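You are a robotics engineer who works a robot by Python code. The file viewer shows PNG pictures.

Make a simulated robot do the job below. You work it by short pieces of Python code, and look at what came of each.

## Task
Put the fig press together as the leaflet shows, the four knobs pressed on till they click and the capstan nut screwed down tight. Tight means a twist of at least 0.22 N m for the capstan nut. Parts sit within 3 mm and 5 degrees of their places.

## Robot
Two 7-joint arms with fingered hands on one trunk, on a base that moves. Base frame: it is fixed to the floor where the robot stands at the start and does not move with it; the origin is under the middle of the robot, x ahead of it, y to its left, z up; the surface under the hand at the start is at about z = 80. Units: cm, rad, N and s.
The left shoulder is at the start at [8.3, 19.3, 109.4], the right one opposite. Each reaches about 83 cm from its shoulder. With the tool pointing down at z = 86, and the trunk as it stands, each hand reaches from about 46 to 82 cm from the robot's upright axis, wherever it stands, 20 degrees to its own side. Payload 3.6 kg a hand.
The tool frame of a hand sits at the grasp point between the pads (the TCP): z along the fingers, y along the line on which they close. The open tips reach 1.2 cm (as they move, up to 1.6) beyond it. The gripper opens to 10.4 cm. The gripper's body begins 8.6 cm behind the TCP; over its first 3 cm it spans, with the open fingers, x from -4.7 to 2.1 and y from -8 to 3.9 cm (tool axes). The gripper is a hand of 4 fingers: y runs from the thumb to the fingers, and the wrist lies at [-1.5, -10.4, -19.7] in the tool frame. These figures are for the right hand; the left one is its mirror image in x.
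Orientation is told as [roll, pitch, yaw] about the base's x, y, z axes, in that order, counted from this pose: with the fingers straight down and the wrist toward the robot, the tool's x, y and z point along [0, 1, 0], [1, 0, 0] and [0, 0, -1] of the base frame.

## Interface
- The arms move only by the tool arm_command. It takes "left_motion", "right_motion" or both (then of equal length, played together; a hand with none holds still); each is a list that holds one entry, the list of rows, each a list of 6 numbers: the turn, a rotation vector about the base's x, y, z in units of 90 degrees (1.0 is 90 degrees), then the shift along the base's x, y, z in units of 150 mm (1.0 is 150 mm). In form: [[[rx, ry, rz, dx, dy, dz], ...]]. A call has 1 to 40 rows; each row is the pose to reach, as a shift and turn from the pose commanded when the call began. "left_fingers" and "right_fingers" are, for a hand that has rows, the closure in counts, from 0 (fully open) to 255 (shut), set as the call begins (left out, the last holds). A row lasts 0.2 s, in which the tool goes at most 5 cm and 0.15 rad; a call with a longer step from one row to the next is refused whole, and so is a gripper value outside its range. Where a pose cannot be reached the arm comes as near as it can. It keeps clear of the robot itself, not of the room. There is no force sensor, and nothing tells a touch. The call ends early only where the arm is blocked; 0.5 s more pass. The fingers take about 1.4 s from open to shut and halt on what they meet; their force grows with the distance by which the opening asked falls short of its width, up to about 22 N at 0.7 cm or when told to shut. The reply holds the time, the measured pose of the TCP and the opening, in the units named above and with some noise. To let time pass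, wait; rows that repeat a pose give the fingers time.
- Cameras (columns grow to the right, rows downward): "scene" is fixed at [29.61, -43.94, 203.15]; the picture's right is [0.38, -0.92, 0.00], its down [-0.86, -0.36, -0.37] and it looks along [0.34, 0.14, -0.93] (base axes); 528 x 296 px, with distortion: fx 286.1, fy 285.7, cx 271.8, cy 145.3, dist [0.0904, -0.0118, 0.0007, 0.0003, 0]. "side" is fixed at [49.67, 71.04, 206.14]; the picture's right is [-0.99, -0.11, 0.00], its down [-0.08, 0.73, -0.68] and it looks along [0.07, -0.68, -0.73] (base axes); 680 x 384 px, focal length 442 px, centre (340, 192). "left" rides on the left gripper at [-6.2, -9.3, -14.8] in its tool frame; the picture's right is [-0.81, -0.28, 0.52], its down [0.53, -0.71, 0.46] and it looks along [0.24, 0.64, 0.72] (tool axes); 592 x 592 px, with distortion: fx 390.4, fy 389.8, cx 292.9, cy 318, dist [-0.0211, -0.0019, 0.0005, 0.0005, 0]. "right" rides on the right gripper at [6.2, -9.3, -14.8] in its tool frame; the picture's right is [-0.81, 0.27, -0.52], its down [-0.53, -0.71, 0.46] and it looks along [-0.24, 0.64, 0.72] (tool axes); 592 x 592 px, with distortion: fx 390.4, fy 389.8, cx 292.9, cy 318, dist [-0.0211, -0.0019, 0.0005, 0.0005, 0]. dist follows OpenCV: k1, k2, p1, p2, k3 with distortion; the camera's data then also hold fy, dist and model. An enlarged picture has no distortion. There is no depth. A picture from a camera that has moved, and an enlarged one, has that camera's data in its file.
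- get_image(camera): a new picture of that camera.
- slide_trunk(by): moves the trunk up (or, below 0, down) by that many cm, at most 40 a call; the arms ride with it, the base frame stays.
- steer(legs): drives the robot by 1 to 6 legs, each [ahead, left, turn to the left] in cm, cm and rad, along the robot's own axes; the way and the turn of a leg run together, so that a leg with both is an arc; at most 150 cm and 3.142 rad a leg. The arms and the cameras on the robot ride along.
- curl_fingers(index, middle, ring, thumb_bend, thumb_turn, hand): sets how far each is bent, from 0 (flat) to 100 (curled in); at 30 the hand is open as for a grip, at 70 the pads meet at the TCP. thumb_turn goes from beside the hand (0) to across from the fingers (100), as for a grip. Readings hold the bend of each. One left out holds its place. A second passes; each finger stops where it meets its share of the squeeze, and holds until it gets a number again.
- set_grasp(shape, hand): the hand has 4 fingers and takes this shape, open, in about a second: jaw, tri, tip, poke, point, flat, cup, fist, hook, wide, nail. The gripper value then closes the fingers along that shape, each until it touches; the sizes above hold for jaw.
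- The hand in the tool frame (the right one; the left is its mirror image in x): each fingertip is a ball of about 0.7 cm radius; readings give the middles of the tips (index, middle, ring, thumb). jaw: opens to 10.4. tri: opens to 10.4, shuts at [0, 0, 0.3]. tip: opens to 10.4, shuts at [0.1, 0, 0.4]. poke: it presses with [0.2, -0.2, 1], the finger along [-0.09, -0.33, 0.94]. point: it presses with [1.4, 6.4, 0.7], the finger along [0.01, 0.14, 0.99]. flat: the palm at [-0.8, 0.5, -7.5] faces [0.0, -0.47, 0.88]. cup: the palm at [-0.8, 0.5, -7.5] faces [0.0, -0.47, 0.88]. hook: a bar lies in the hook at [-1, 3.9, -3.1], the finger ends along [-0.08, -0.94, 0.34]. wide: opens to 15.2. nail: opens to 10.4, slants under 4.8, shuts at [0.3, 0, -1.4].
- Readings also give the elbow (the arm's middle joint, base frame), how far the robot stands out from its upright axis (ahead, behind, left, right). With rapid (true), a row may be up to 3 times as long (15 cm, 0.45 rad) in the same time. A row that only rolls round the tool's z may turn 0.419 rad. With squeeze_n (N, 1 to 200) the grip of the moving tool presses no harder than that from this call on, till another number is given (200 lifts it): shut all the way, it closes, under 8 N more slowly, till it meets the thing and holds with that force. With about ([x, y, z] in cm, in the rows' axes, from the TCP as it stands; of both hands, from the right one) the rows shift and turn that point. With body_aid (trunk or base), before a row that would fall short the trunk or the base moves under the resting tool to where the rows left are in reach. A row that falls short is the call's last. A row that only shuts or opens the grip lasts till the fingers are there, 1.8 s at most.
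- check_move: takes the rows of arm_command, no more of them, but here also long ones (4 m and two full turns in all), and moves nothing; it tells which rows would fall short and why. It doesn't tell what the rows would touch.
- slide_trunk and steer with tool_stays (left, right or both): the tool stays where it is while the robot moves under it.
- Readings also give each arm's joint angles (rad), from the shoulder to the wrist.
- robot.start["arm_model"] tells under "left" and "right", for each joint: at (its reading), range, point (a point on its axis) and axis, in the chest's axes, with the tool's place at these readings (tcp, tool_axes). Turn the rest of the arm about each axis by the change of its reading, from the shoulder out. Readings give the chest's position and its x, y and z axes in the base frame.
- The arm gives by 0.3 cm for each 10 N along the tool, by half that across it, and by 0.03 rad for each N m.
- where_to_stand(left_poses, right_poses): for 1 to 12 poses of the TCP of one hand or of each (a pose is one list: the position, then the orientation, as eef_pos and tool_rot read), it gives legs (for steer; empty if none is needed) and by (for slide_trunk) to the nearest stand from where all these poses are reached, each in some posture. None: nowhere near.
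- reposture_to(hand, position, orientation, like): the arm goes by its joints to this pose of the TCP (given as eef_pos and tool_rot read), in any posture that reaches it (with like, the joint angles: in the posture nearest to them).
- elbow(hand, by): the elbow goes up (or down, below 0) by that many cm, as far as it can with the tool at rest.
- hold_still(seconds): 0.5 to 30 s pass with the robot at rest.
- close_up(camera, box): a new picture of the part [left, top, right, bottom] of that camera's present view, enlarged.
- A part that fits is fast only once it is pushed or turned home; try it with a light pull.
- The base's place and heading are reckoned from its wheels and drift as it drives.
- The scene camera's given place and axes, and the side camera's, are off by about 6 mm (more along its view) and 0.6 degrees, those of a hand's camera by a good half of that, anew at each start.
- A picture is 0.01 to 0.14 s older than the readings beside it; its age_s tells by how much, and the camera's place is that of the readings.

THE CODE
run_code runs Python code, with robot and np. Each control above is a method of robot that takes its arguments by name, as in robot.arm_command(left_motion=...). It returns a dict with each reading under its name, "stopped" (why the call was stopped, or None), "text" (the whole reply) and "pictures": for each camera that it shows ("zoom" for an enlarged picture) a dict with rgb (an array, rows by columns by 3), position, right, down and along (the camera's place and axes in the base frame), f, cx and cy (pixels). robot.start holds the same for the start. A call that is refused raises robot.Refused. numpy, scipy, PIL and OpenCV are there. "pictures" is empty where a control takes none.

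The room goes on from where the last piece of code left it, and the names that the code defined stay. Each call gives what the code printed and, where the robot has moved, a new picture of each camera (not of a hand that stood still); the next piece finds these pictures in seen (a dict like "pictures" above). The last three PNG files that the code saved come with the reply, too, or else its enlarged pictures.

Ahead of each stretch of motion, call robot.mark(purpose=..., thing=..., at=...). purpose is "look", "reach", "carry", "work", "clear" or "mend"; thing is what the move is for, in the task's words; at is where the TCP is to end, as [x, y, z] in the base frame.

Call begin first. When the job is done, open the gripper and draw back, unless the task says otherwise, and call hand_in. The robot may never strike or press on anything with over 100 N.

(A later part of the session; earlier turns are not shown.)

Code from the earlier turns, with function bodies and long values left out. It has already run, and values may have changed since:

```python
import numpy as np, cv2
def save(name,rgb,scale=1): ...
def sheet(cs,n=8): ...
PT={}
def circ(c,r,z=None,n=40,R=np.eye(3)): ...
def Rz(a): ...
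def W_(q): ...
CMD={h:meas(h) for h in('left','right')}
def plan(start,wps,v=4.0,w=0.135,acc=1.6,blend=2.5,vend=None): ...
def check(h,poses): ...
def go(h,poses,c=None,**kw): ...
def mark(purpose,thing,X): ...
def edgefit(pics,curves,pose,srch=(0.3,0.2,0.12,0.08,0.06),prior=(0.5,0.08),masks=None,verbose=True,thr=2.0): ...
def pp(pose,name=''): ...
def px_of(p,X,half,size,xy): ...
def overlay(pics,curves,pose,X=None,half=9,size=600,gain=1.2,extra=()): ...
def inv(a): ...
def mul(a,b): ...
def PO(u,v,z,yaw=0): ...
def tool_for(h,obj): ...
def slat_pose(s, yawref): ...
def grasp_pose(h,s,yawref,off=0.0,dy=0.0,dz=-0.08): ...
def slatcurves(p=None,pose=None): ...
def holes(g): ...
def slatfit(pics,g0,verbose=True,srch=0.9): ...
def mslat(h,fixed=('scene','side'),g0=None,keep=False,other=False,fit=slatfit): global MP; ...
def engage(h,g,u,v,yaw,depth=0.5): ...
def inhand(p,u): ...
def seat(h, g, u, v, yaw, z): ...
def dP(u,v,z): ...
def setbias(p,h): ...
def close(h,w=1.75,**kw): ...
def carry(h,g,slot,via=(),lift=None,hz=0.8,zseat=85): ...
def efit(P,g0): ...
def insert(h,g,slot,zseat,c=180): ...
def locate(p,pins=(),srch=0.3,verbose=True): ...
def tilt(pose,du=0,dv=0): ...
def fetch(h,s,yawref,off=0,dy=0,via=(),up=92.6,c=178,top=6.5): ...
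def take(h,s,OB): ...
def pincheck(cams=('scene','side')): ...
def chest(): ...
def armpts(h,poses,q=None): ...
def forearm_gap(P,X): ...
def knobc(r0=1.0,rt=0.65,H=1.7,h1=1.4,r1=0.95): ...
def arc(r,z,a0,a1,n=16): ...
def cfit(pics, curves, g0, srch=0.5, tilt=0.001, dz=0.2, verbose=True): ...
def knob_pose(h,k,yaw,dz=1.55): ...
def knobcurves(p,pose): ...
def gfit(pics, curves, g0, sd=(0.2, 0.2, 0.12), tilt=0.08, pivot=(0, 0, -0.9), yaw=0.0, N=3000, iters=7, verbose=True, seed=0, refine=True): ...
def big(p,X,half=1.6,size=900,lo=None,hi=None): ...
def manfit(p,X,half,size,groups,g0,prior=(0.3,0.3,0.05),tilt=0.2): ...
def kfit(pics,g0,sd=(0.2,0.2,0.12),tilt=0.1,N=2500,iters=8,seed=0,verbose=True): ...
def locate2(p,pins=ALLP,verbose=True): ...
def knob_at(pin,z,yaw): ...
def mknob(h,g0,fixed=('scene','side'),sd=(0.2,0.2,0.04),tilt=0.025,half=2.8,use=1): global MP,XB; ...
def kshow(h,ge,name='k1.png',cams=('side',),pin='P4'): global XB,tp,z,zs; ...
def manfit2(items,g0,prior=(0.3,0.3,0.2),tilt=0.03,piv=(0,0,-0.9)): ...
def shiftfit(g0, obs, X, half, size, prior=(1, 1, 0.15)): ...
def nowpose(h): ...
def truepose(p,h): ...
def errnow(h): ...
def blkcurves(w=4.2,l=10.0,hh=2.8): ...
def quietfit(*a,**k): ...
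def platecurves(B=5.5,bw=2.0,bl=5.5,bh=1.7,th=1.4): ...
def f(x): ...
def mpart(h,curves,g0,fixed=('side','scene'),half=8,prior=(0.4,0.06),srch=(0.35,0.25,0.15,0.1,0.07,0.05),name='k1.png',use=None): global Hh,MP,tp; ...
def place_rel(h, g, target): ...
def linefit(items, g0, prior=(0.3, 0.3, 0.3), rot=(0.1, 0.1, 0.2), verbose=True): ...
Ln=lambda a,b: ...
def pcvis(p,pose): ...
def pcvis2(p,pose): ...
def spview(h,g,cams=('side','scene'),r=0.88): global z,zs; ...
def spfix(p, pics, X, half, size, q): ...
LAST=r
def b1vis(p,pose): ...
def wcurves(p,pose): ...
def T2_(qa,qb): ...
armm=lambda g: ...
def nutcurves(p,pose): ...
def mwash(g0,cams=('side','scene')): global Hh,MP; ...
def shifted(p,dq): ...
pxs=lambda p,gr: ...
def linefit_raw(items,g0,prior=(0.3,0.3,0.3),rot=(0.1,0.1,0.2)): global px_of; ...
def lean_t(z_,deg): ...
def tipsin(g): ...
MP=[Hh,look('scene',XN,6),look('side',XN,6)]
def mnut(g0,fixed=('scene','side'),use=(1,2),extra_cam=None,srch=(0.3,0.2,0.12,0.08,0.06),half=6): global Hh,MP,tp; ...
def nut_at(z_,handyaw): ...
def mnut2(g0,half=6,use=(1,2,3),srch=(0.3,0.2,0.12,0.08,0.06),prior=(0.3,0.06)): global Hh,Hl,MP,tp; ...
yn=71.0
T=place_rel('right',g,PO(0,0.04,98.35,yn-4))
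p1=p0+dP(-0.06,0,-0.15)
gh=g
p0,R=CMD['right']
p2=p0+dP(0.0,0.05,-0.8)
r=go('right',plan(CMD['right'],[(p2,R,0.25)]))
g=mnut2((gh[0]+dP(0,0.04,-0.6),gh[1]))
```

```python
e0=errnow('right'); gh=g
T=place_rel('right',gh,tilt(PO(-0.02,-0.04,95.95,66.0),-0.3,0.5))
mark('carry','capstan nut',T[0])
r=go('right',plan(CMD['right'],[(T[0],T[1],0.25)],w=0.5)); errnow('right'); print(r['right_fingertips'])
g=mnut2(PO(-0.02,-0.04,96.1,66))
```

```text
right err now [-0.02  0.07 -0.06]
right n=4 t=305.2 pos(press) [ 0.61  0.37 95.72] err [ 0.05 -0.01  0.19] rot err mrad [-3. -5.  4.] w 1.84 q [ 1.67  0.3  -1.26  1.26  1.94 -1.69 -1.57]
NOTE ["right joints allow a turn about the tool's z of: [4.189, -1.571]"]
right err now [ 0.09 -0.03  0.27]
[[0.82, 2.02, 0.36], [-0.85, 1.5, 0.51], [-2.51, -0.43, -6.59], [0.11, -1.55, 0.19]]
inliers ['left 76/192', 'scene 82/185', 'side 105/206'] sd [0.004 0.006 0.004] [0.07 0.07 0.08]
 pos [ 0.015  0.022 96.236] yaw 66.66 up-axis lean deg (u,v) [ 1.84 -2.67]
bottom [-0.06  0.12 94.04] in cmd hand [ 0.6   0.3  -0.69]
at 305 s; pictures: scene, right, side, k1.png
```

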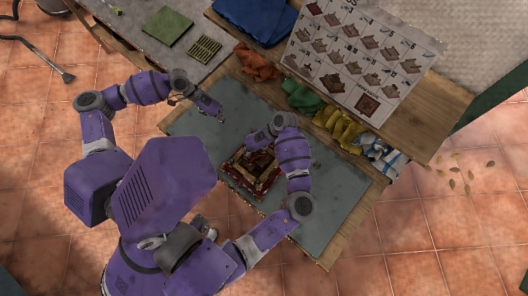

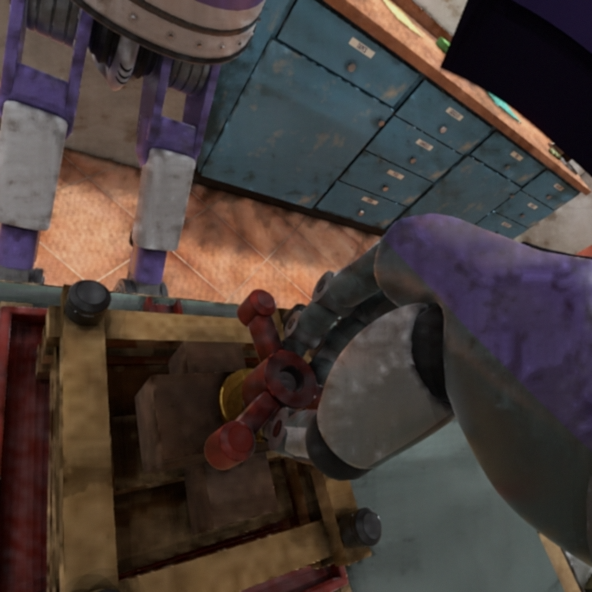

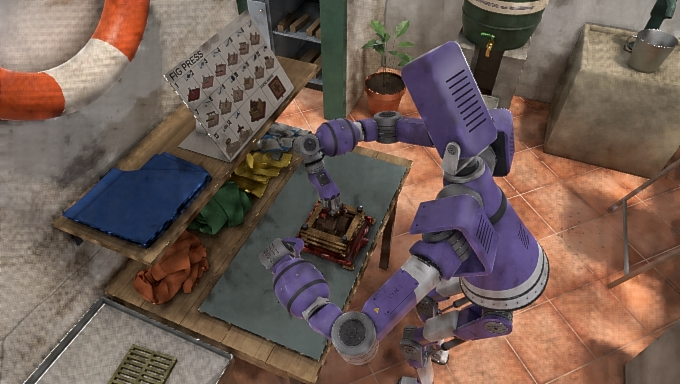

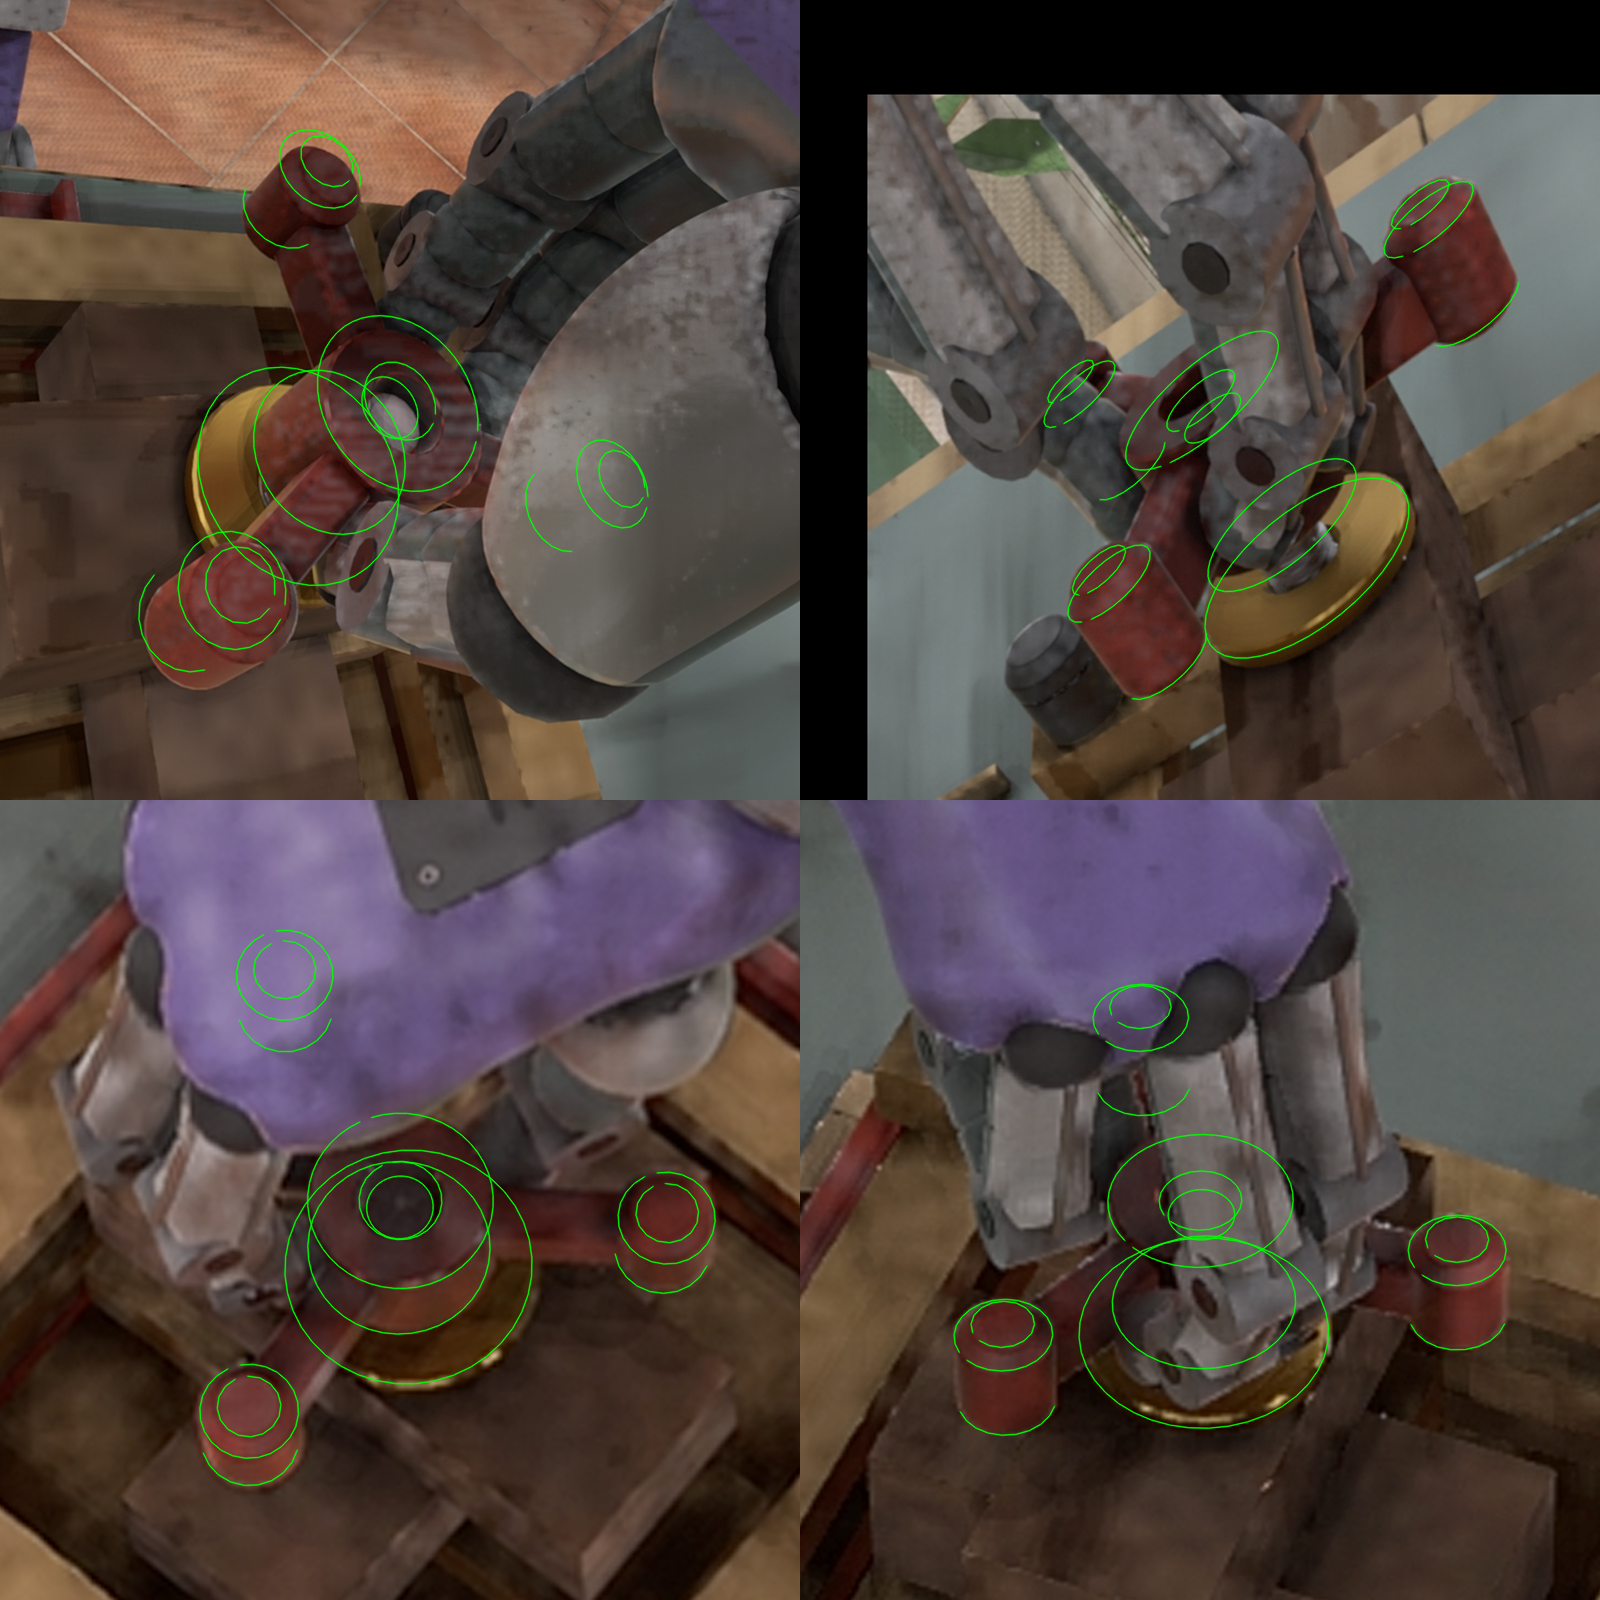

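```python
print(LAST['text'])
g=mnut2(g)
tipsin(g)
```

```text
time_s: 305.2
left_eef_pos: [69.94, -1.33, 94.3]
left_tool_rot: [-0.005, -0.001, -1.6]
left_width: 5.31
left_shape: nail
left_bend: [56.0, 93.0, 95.0, 38.0, 100.0]
left_fingertips: [[0.05, 3.36, -1.04], [0.9, -0.4, -4.68], [2.47, -0.65, -5.62], [-0.03, -3.52, -1.15]]
left_joint angles: [1.349, 1.183, -1.012, 1.799, 1.819, -1.127, -0.862]
left_elbow: [50.51, 28.67, 114.24]
right_eef_pos: [62.63, -23.82, 95.72]
right_tool_rot: [-0.013, -0.069, 2.251]
right_width: 1.84
right_shape: tri
right_bend: [59.0, 63.0, 100.0, 63.0, 100.0]
right_fingertips: [[0.82, 2.02, 0.36], [-0.85, 1.5, 0.51], [-2.51, -0.43, -6.59], [0.11, -1.55, 0.19]]
right_joint angles: [1.67, 0.305, -1.264, 1.265, 1.939, -1.688, -1.573]
right_elbow: [45.9, -46.1, 112.6]
right joints allow a turn about the tool's z of: [4.189, -1.571]
trunk travel left (down, up): [-44.4, 9.2]
robot x, y, heading: [19.43, -11.35, -0.294]
stands out: [61.6, 26.0, 54.4, 33.5]
chest position: [23.41, -12.37, 122.22]
chest axes: [[0.8753, -0.2656, -0.4041], [0.2904, 0.9569, 0.0001], [0.3866, -0.1174, 0.9147]]
inliers ['left 70/182', 'scene 93/187', 'side 97/204'] sd [0.004 0.006 0.004] [0.07 0.08 0.08]
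 pos [ 0.004  0.062 96.256] yaw 67.04 up-axis lean deg (u,v) [ 1.77 -2.74]
bottom [-0.06  0.17 94.06] in cmd hand [ 0.57  0.33 -0.71]
tip in nut: r 1.62 ang 84 z -0.82
tip in nut: r 1.87 ang 24 z -1.00
tip in nut: r 2.03 ang -86 z -0.73
at 305 s; pictures: k1.png
```

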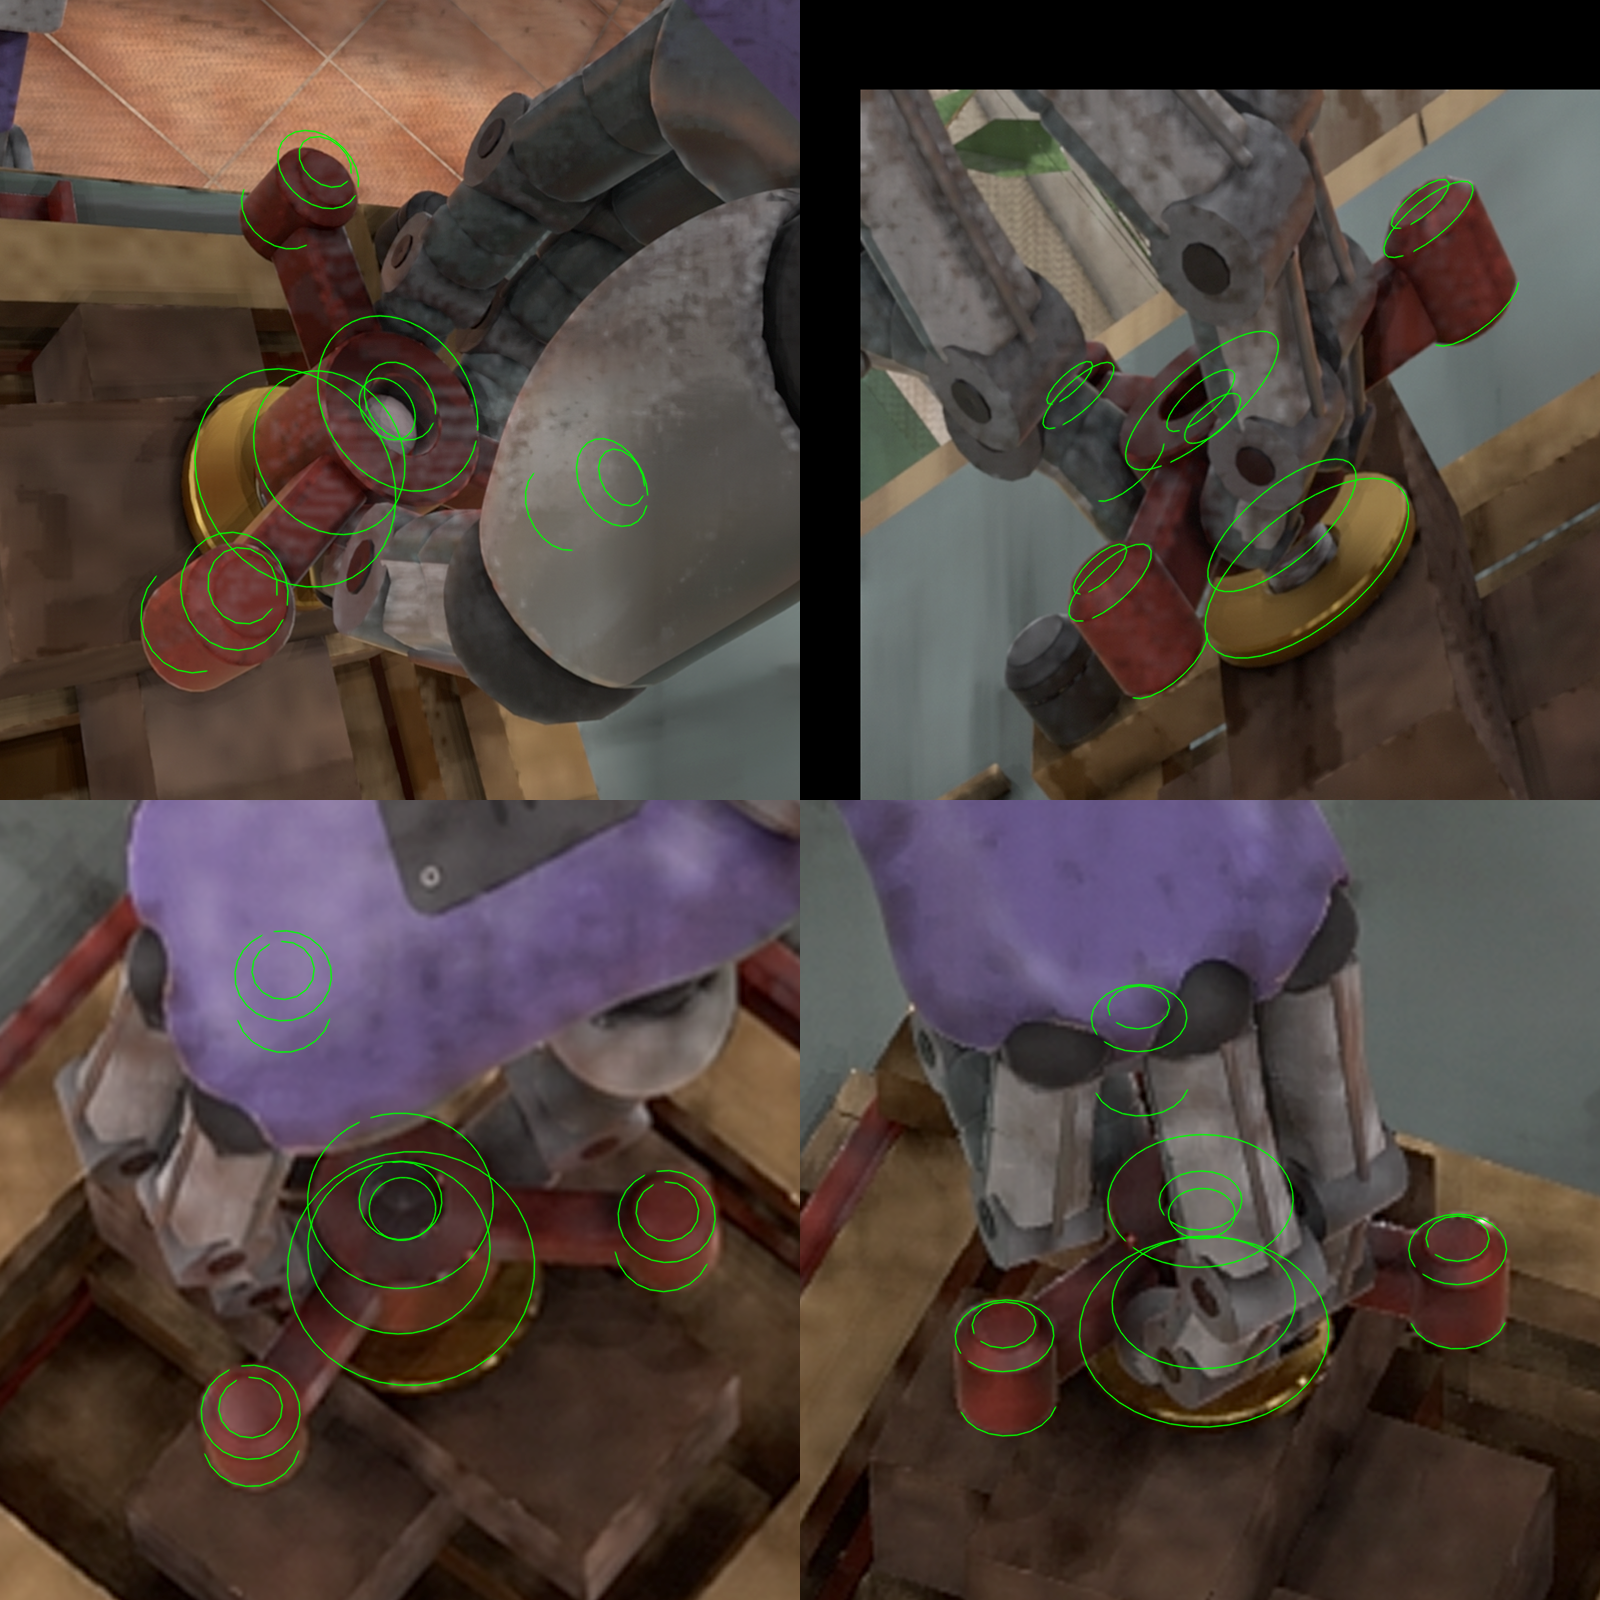

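```python
g0=PO(0,0.04,96.36,67)
g1=edgefit(MP[1:],nutcurves,g0,srch=(0.15,0.1,0.08,0.06),prior=(0.3,0.01)); pp(g1)
L=[circ(PT['SP'],0.5),circ(W_([0,0.03,93.2]),1.9)]
save('k1.png',sheet(overlay(MP,nutcurves,g1,half=6,size=800,extra=L),2))
print(mul(inv(CMD['right']),g1)[0].round(2))
```

```text
inliers ['left 79/197', 'scene 87/184', 'side 88/202'] sd [0.004 0.007 0.004] [0.08 0.08 0.09]
 pos [-0.002  0.046 96.387] yaw 66.73 up-axis lean deg (u,v) [-0.13 -0.  ]
[ 0.59  0.34 -0.84]
at 305 s; pictures: k1.png
```

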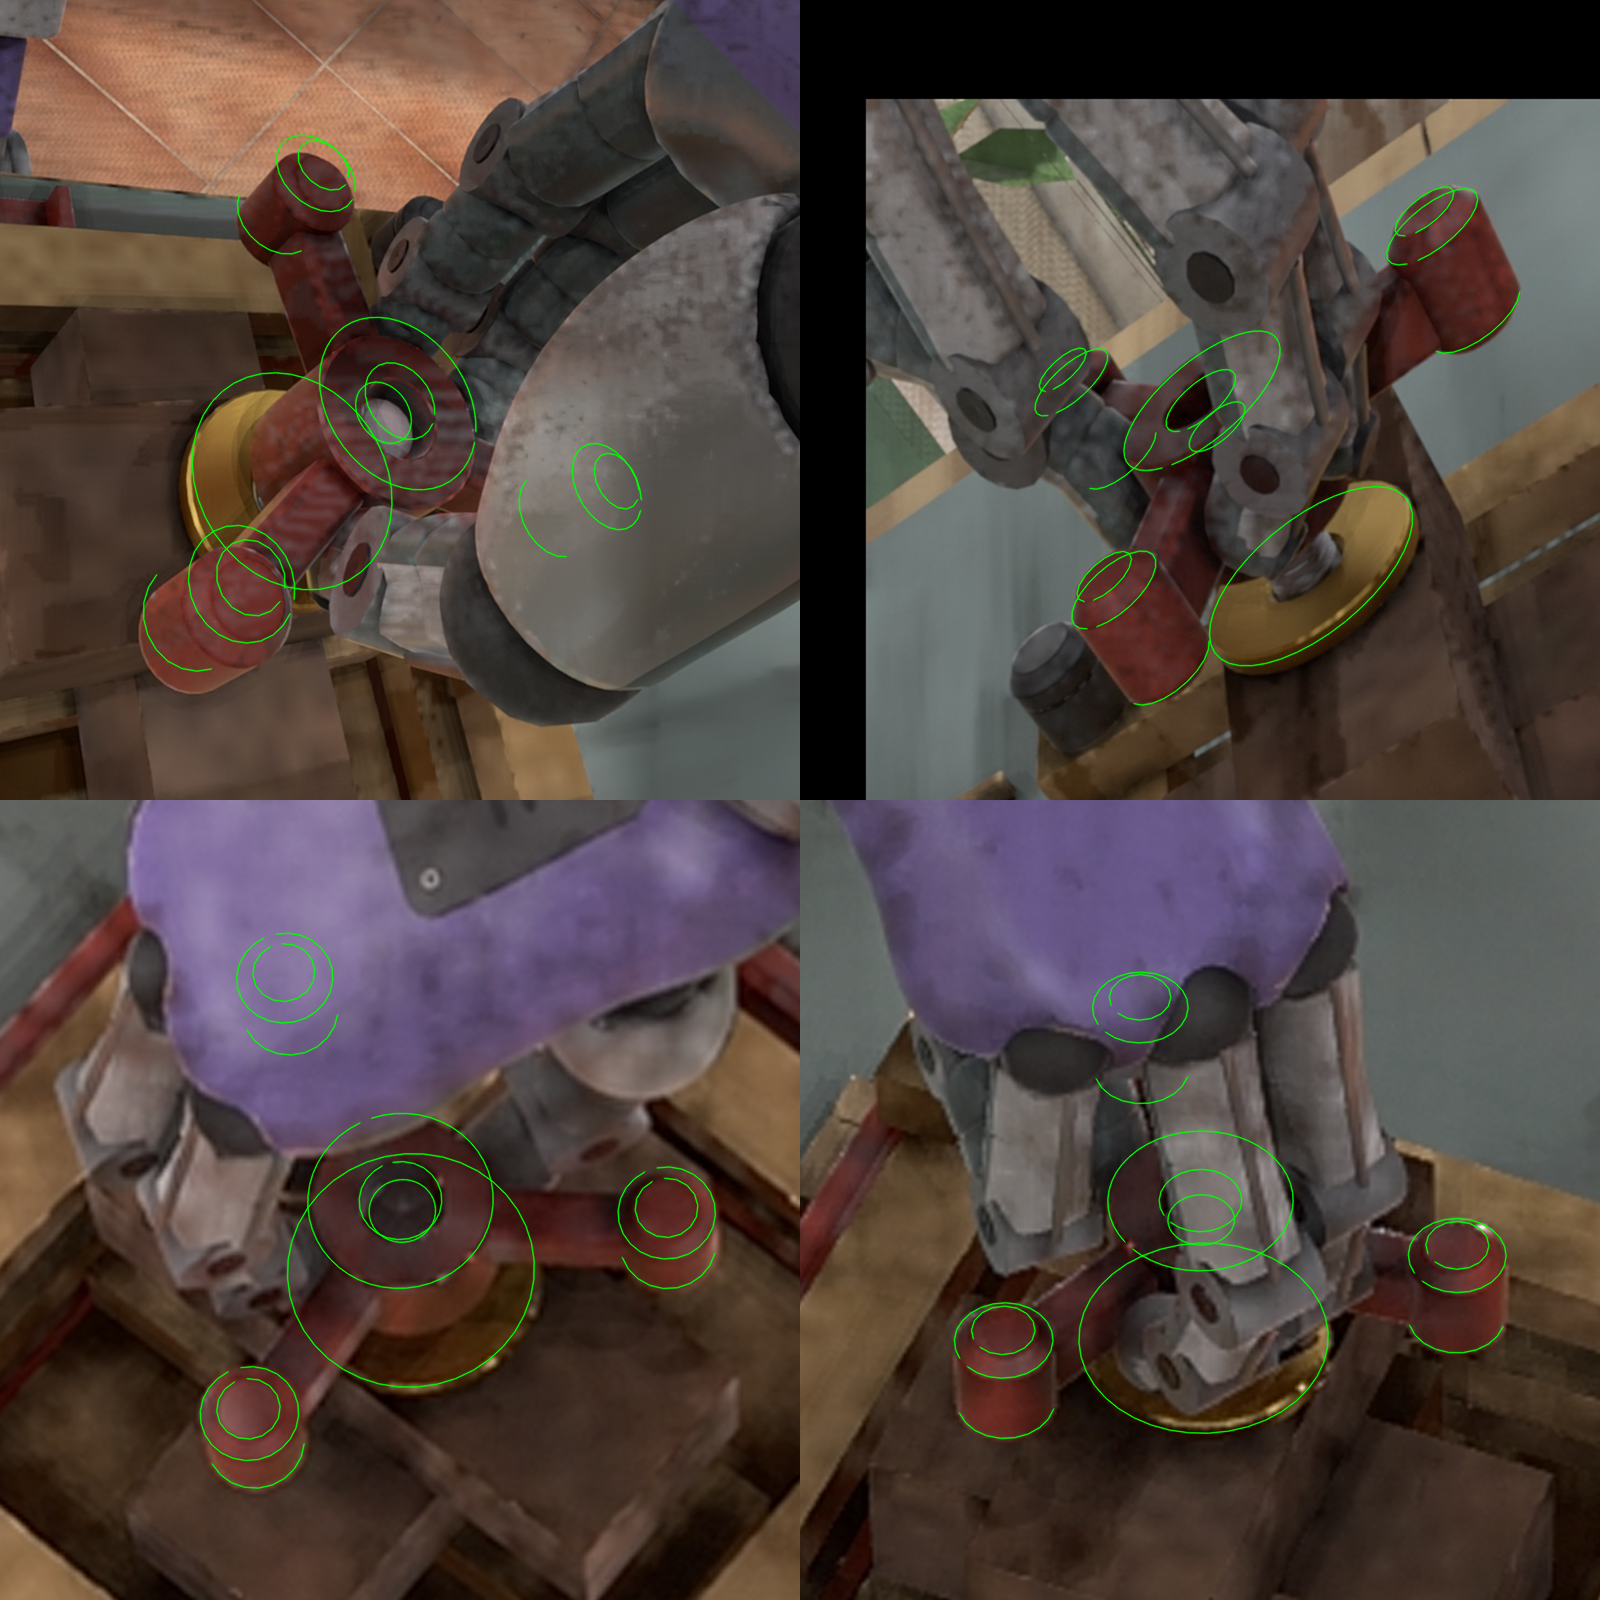

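```python
g=g1
AX=W_([0,0.045,0])
def spin(pose,deg,dz=0):
    R=Rz(np.radians(deg)); return (AX+R@(pose[0]-AX)+[0,0,dz],R@pose[1])
def prof(total,vmax,acc,v0=None):
    # trapezoid profile: list of cumulative values, one per row
    s=np.linspace(0,abs(total),2001); v0=v0 or acc*0.5
    v=np.minimum(vmax,np.minimum(np.sqrt(v0**2+2*acc*s),np.sqrt(v0**2+2*acc*(abs(total)-s))))
    t=np.r_[0,np.cumsum(np.diff(s)/(0.5*(v[1:]+v[:-1])))]; n=int(np.ceil(t[-1]-0.02))
    return np.sign(total)*np.interp(np.linspace(0,t[-1],n+1)[1:],t,s)
ang=prof(-204,8.2,3)
PS=[spin(CMD['right'],a,0) for a in ang]
print(len(PS)); print(check('right',PS))
```

```text
27
right hand would fall short: row 24, 25, 26, 27 (row 24: joint 6, 7 at its end (1 is at the shoulder); short by 0.2 cm and 1.204 rad; another posture of the arm reaches the last pose; with body_aid the robot looks for a place from which the rows are in reach)
right fingertips at the last pose, as now bent (base frame): [[62.6, -25.6, 95.2], [60.8, -25.5, 95.0], [58.7, -23.6, 102.0], [61.0, -22.4, 95.1]]
at 305 s; pictures: scene, side
```

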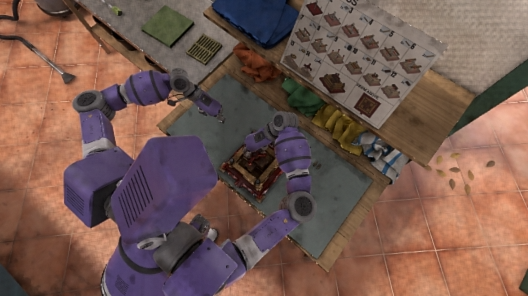

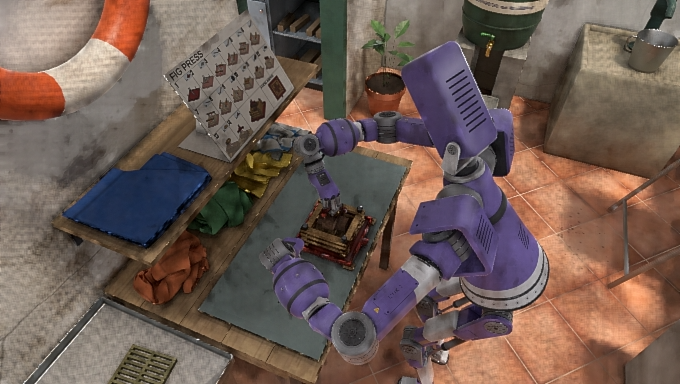

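```python
ang=prof(-110,8.2,3)
PS=[spin(CMD['right'],a,0) for a in ang]
t=check('right',PS); print(t)
if 'fall short' not in t:
    mark('work','capstan nut',PS[-1][0])
    go('right',PS)
    print(LAST['right_fingertips'])
    def mnut3(g0,half=6,srch=(0.3,0.2,0.12,0.08,0.06)):
        return mnut2(g0,half=half,srch=srch,prior=(0.3,0.01))
    gprev=g
    g=mnut3(spin(g,-110,-0.1)); tipsin(g)
```

```text
every row is in reach
right fingertips at the last pose, as now bent (base frame): [[63.5, -23.2, 95.2], [63.6, -25.0, 95.0], [61.8, -27.2, 102.0], [60.4, -25.0, 95.1]]
right n=16 t=309.0 pos(press) [ 0.23 -0.65 95.55] err [ 0.11 -0.05  0.02] rot err mrad [ 1. -0.  3.] w 1.91 q [ 1.48  0.67 -1.26  2.21  0.7  -1.29  0.84]
NOTE ["right joints allow a turn about the tool's z of: [1.92, -3.84]"]
[[0.9, 1.87, 0.49], [-0.85, 1.5, 0.51], [-2.51, -0.43, -6.59], [0.11, -1.55, 0.19]]
inliers ['left 106/209', 'scene 58/159', 'side 127/216'] sd [0.003 0.007 0.004] [0.07 0.07 0.08]
 pos [-0.03   0.078 96.364] yaw -40.85 up-axis lean deg (u,v) [-0.42 -0.03]
bottom [-0.01  0.08 94.16] in cmd hand [ 0.63  0.33 -0.82]
tip in nut: r 1.82 ang 80 z -1.11
tip in nut: r 2.18 ang 28 z -1.14
tip in nut: r 1.75 ang -81 z -1.09
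at 309 s; pictures: scene, right, side, k1.png
```

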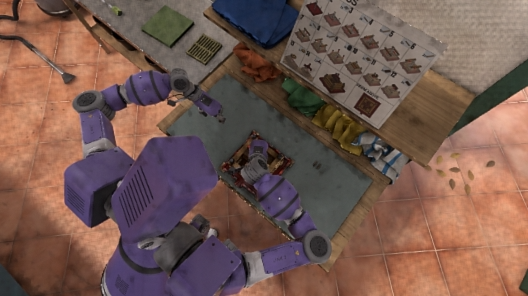

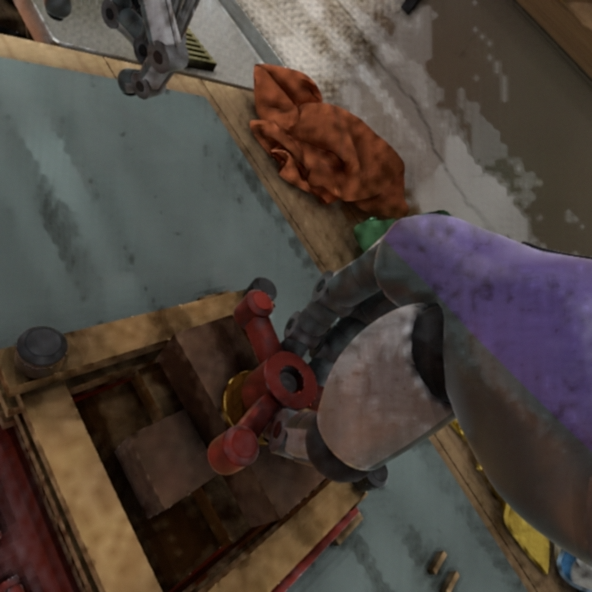

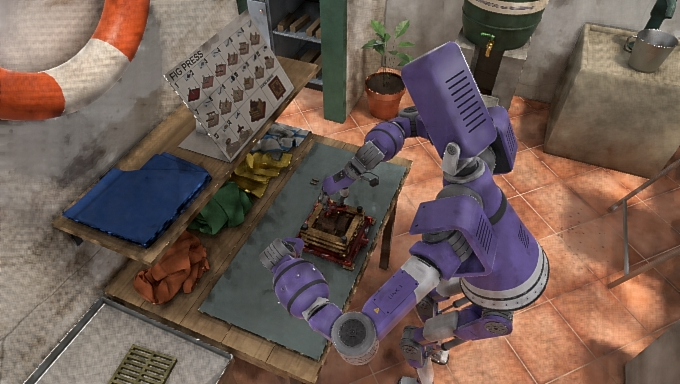

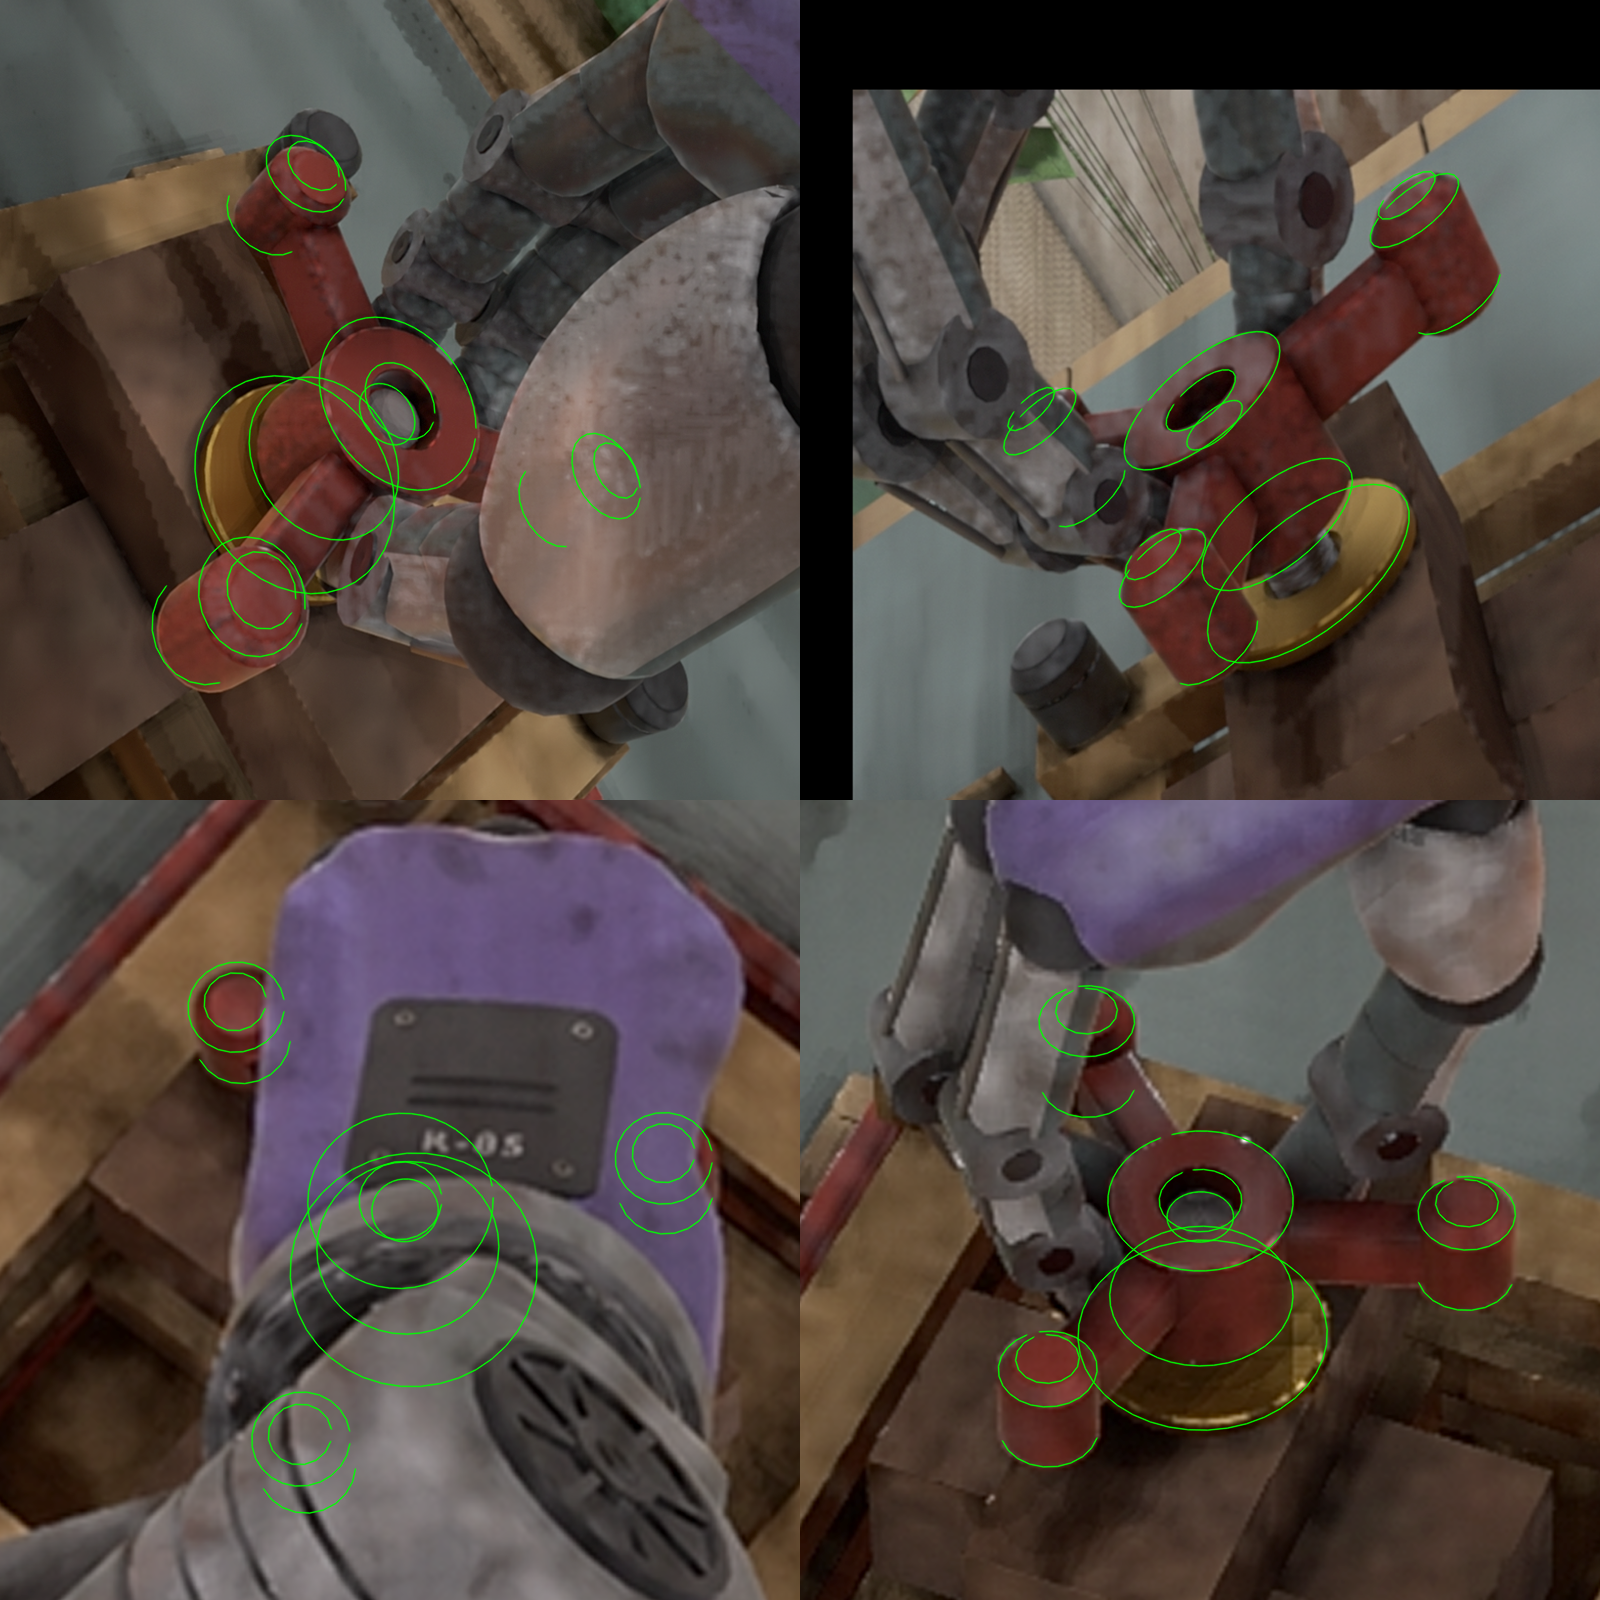

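```python
NL=[(66.73,96.387),(-40.85,96.364)]
LP=[MP[1]]
ang=prof(-96,8.2,3)
PS=[spin(CMD['right'],a,-0.2*min(1,(i+1)/4)) for i,a in enumerate(ang)]
t=check('right',PS); print(t)
if 'fall short' not in t:
    mark('work','capstan nut',PS[-1][0])
    go('right',PS)
    print(LAST['right_fingertips'])
    g=mnut3(spin(g,-96,-0.05)); tipsin(g); LP.append(MP[1])
```

```text
every row is in reach
right fingertips at the last pose, as now bent (base frame): [[62.6, -25.5, 94.9], [60.8, -25.5, 94.8], [58.8, -23.5, 101.8], [61.1, -22.3, 94.9]]
right n=14 t=312.2 pos(press) [-0.81 -0.08 95.57] err [-0.15 -0.07  0.24] rot err mrad [ 3. -2. -1.] w 1.94 q [ 2.    0.07 -1.79  1.76  1.26 -2.02  2.72]
NOTE ["right joints allow a turn about the tool's z of: [0.349, -2.269]"]
[[0.81, 2.01, 0.38], [-0.89, 1.53, 0.48], [-2.51, -0.43, -6.59], [0.11, -1.55, 0.19]]
inliers ['left 100/204', 'scene 67/146', 'side 91/192'] sd [0.004 0.007 0.004] [0.06 0.07 0.07]
 pos [-0.009  0.039 96.276] yaw -137.81 up-axis lean deg (u,v) [ 0.02 -0.28]
bottom [-0.01  0.05 94.08] in cmd hand [ 0.57  0.34 -0.93]
tip in nut: r 1.88 ang 86 z -0.87
tip in nut: r 1.99 ang 32 z -0.98
tip in nut: r 1.76 ang -89 z -0.95
at 312 s; pictures: scene, right, side, k1.png
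```

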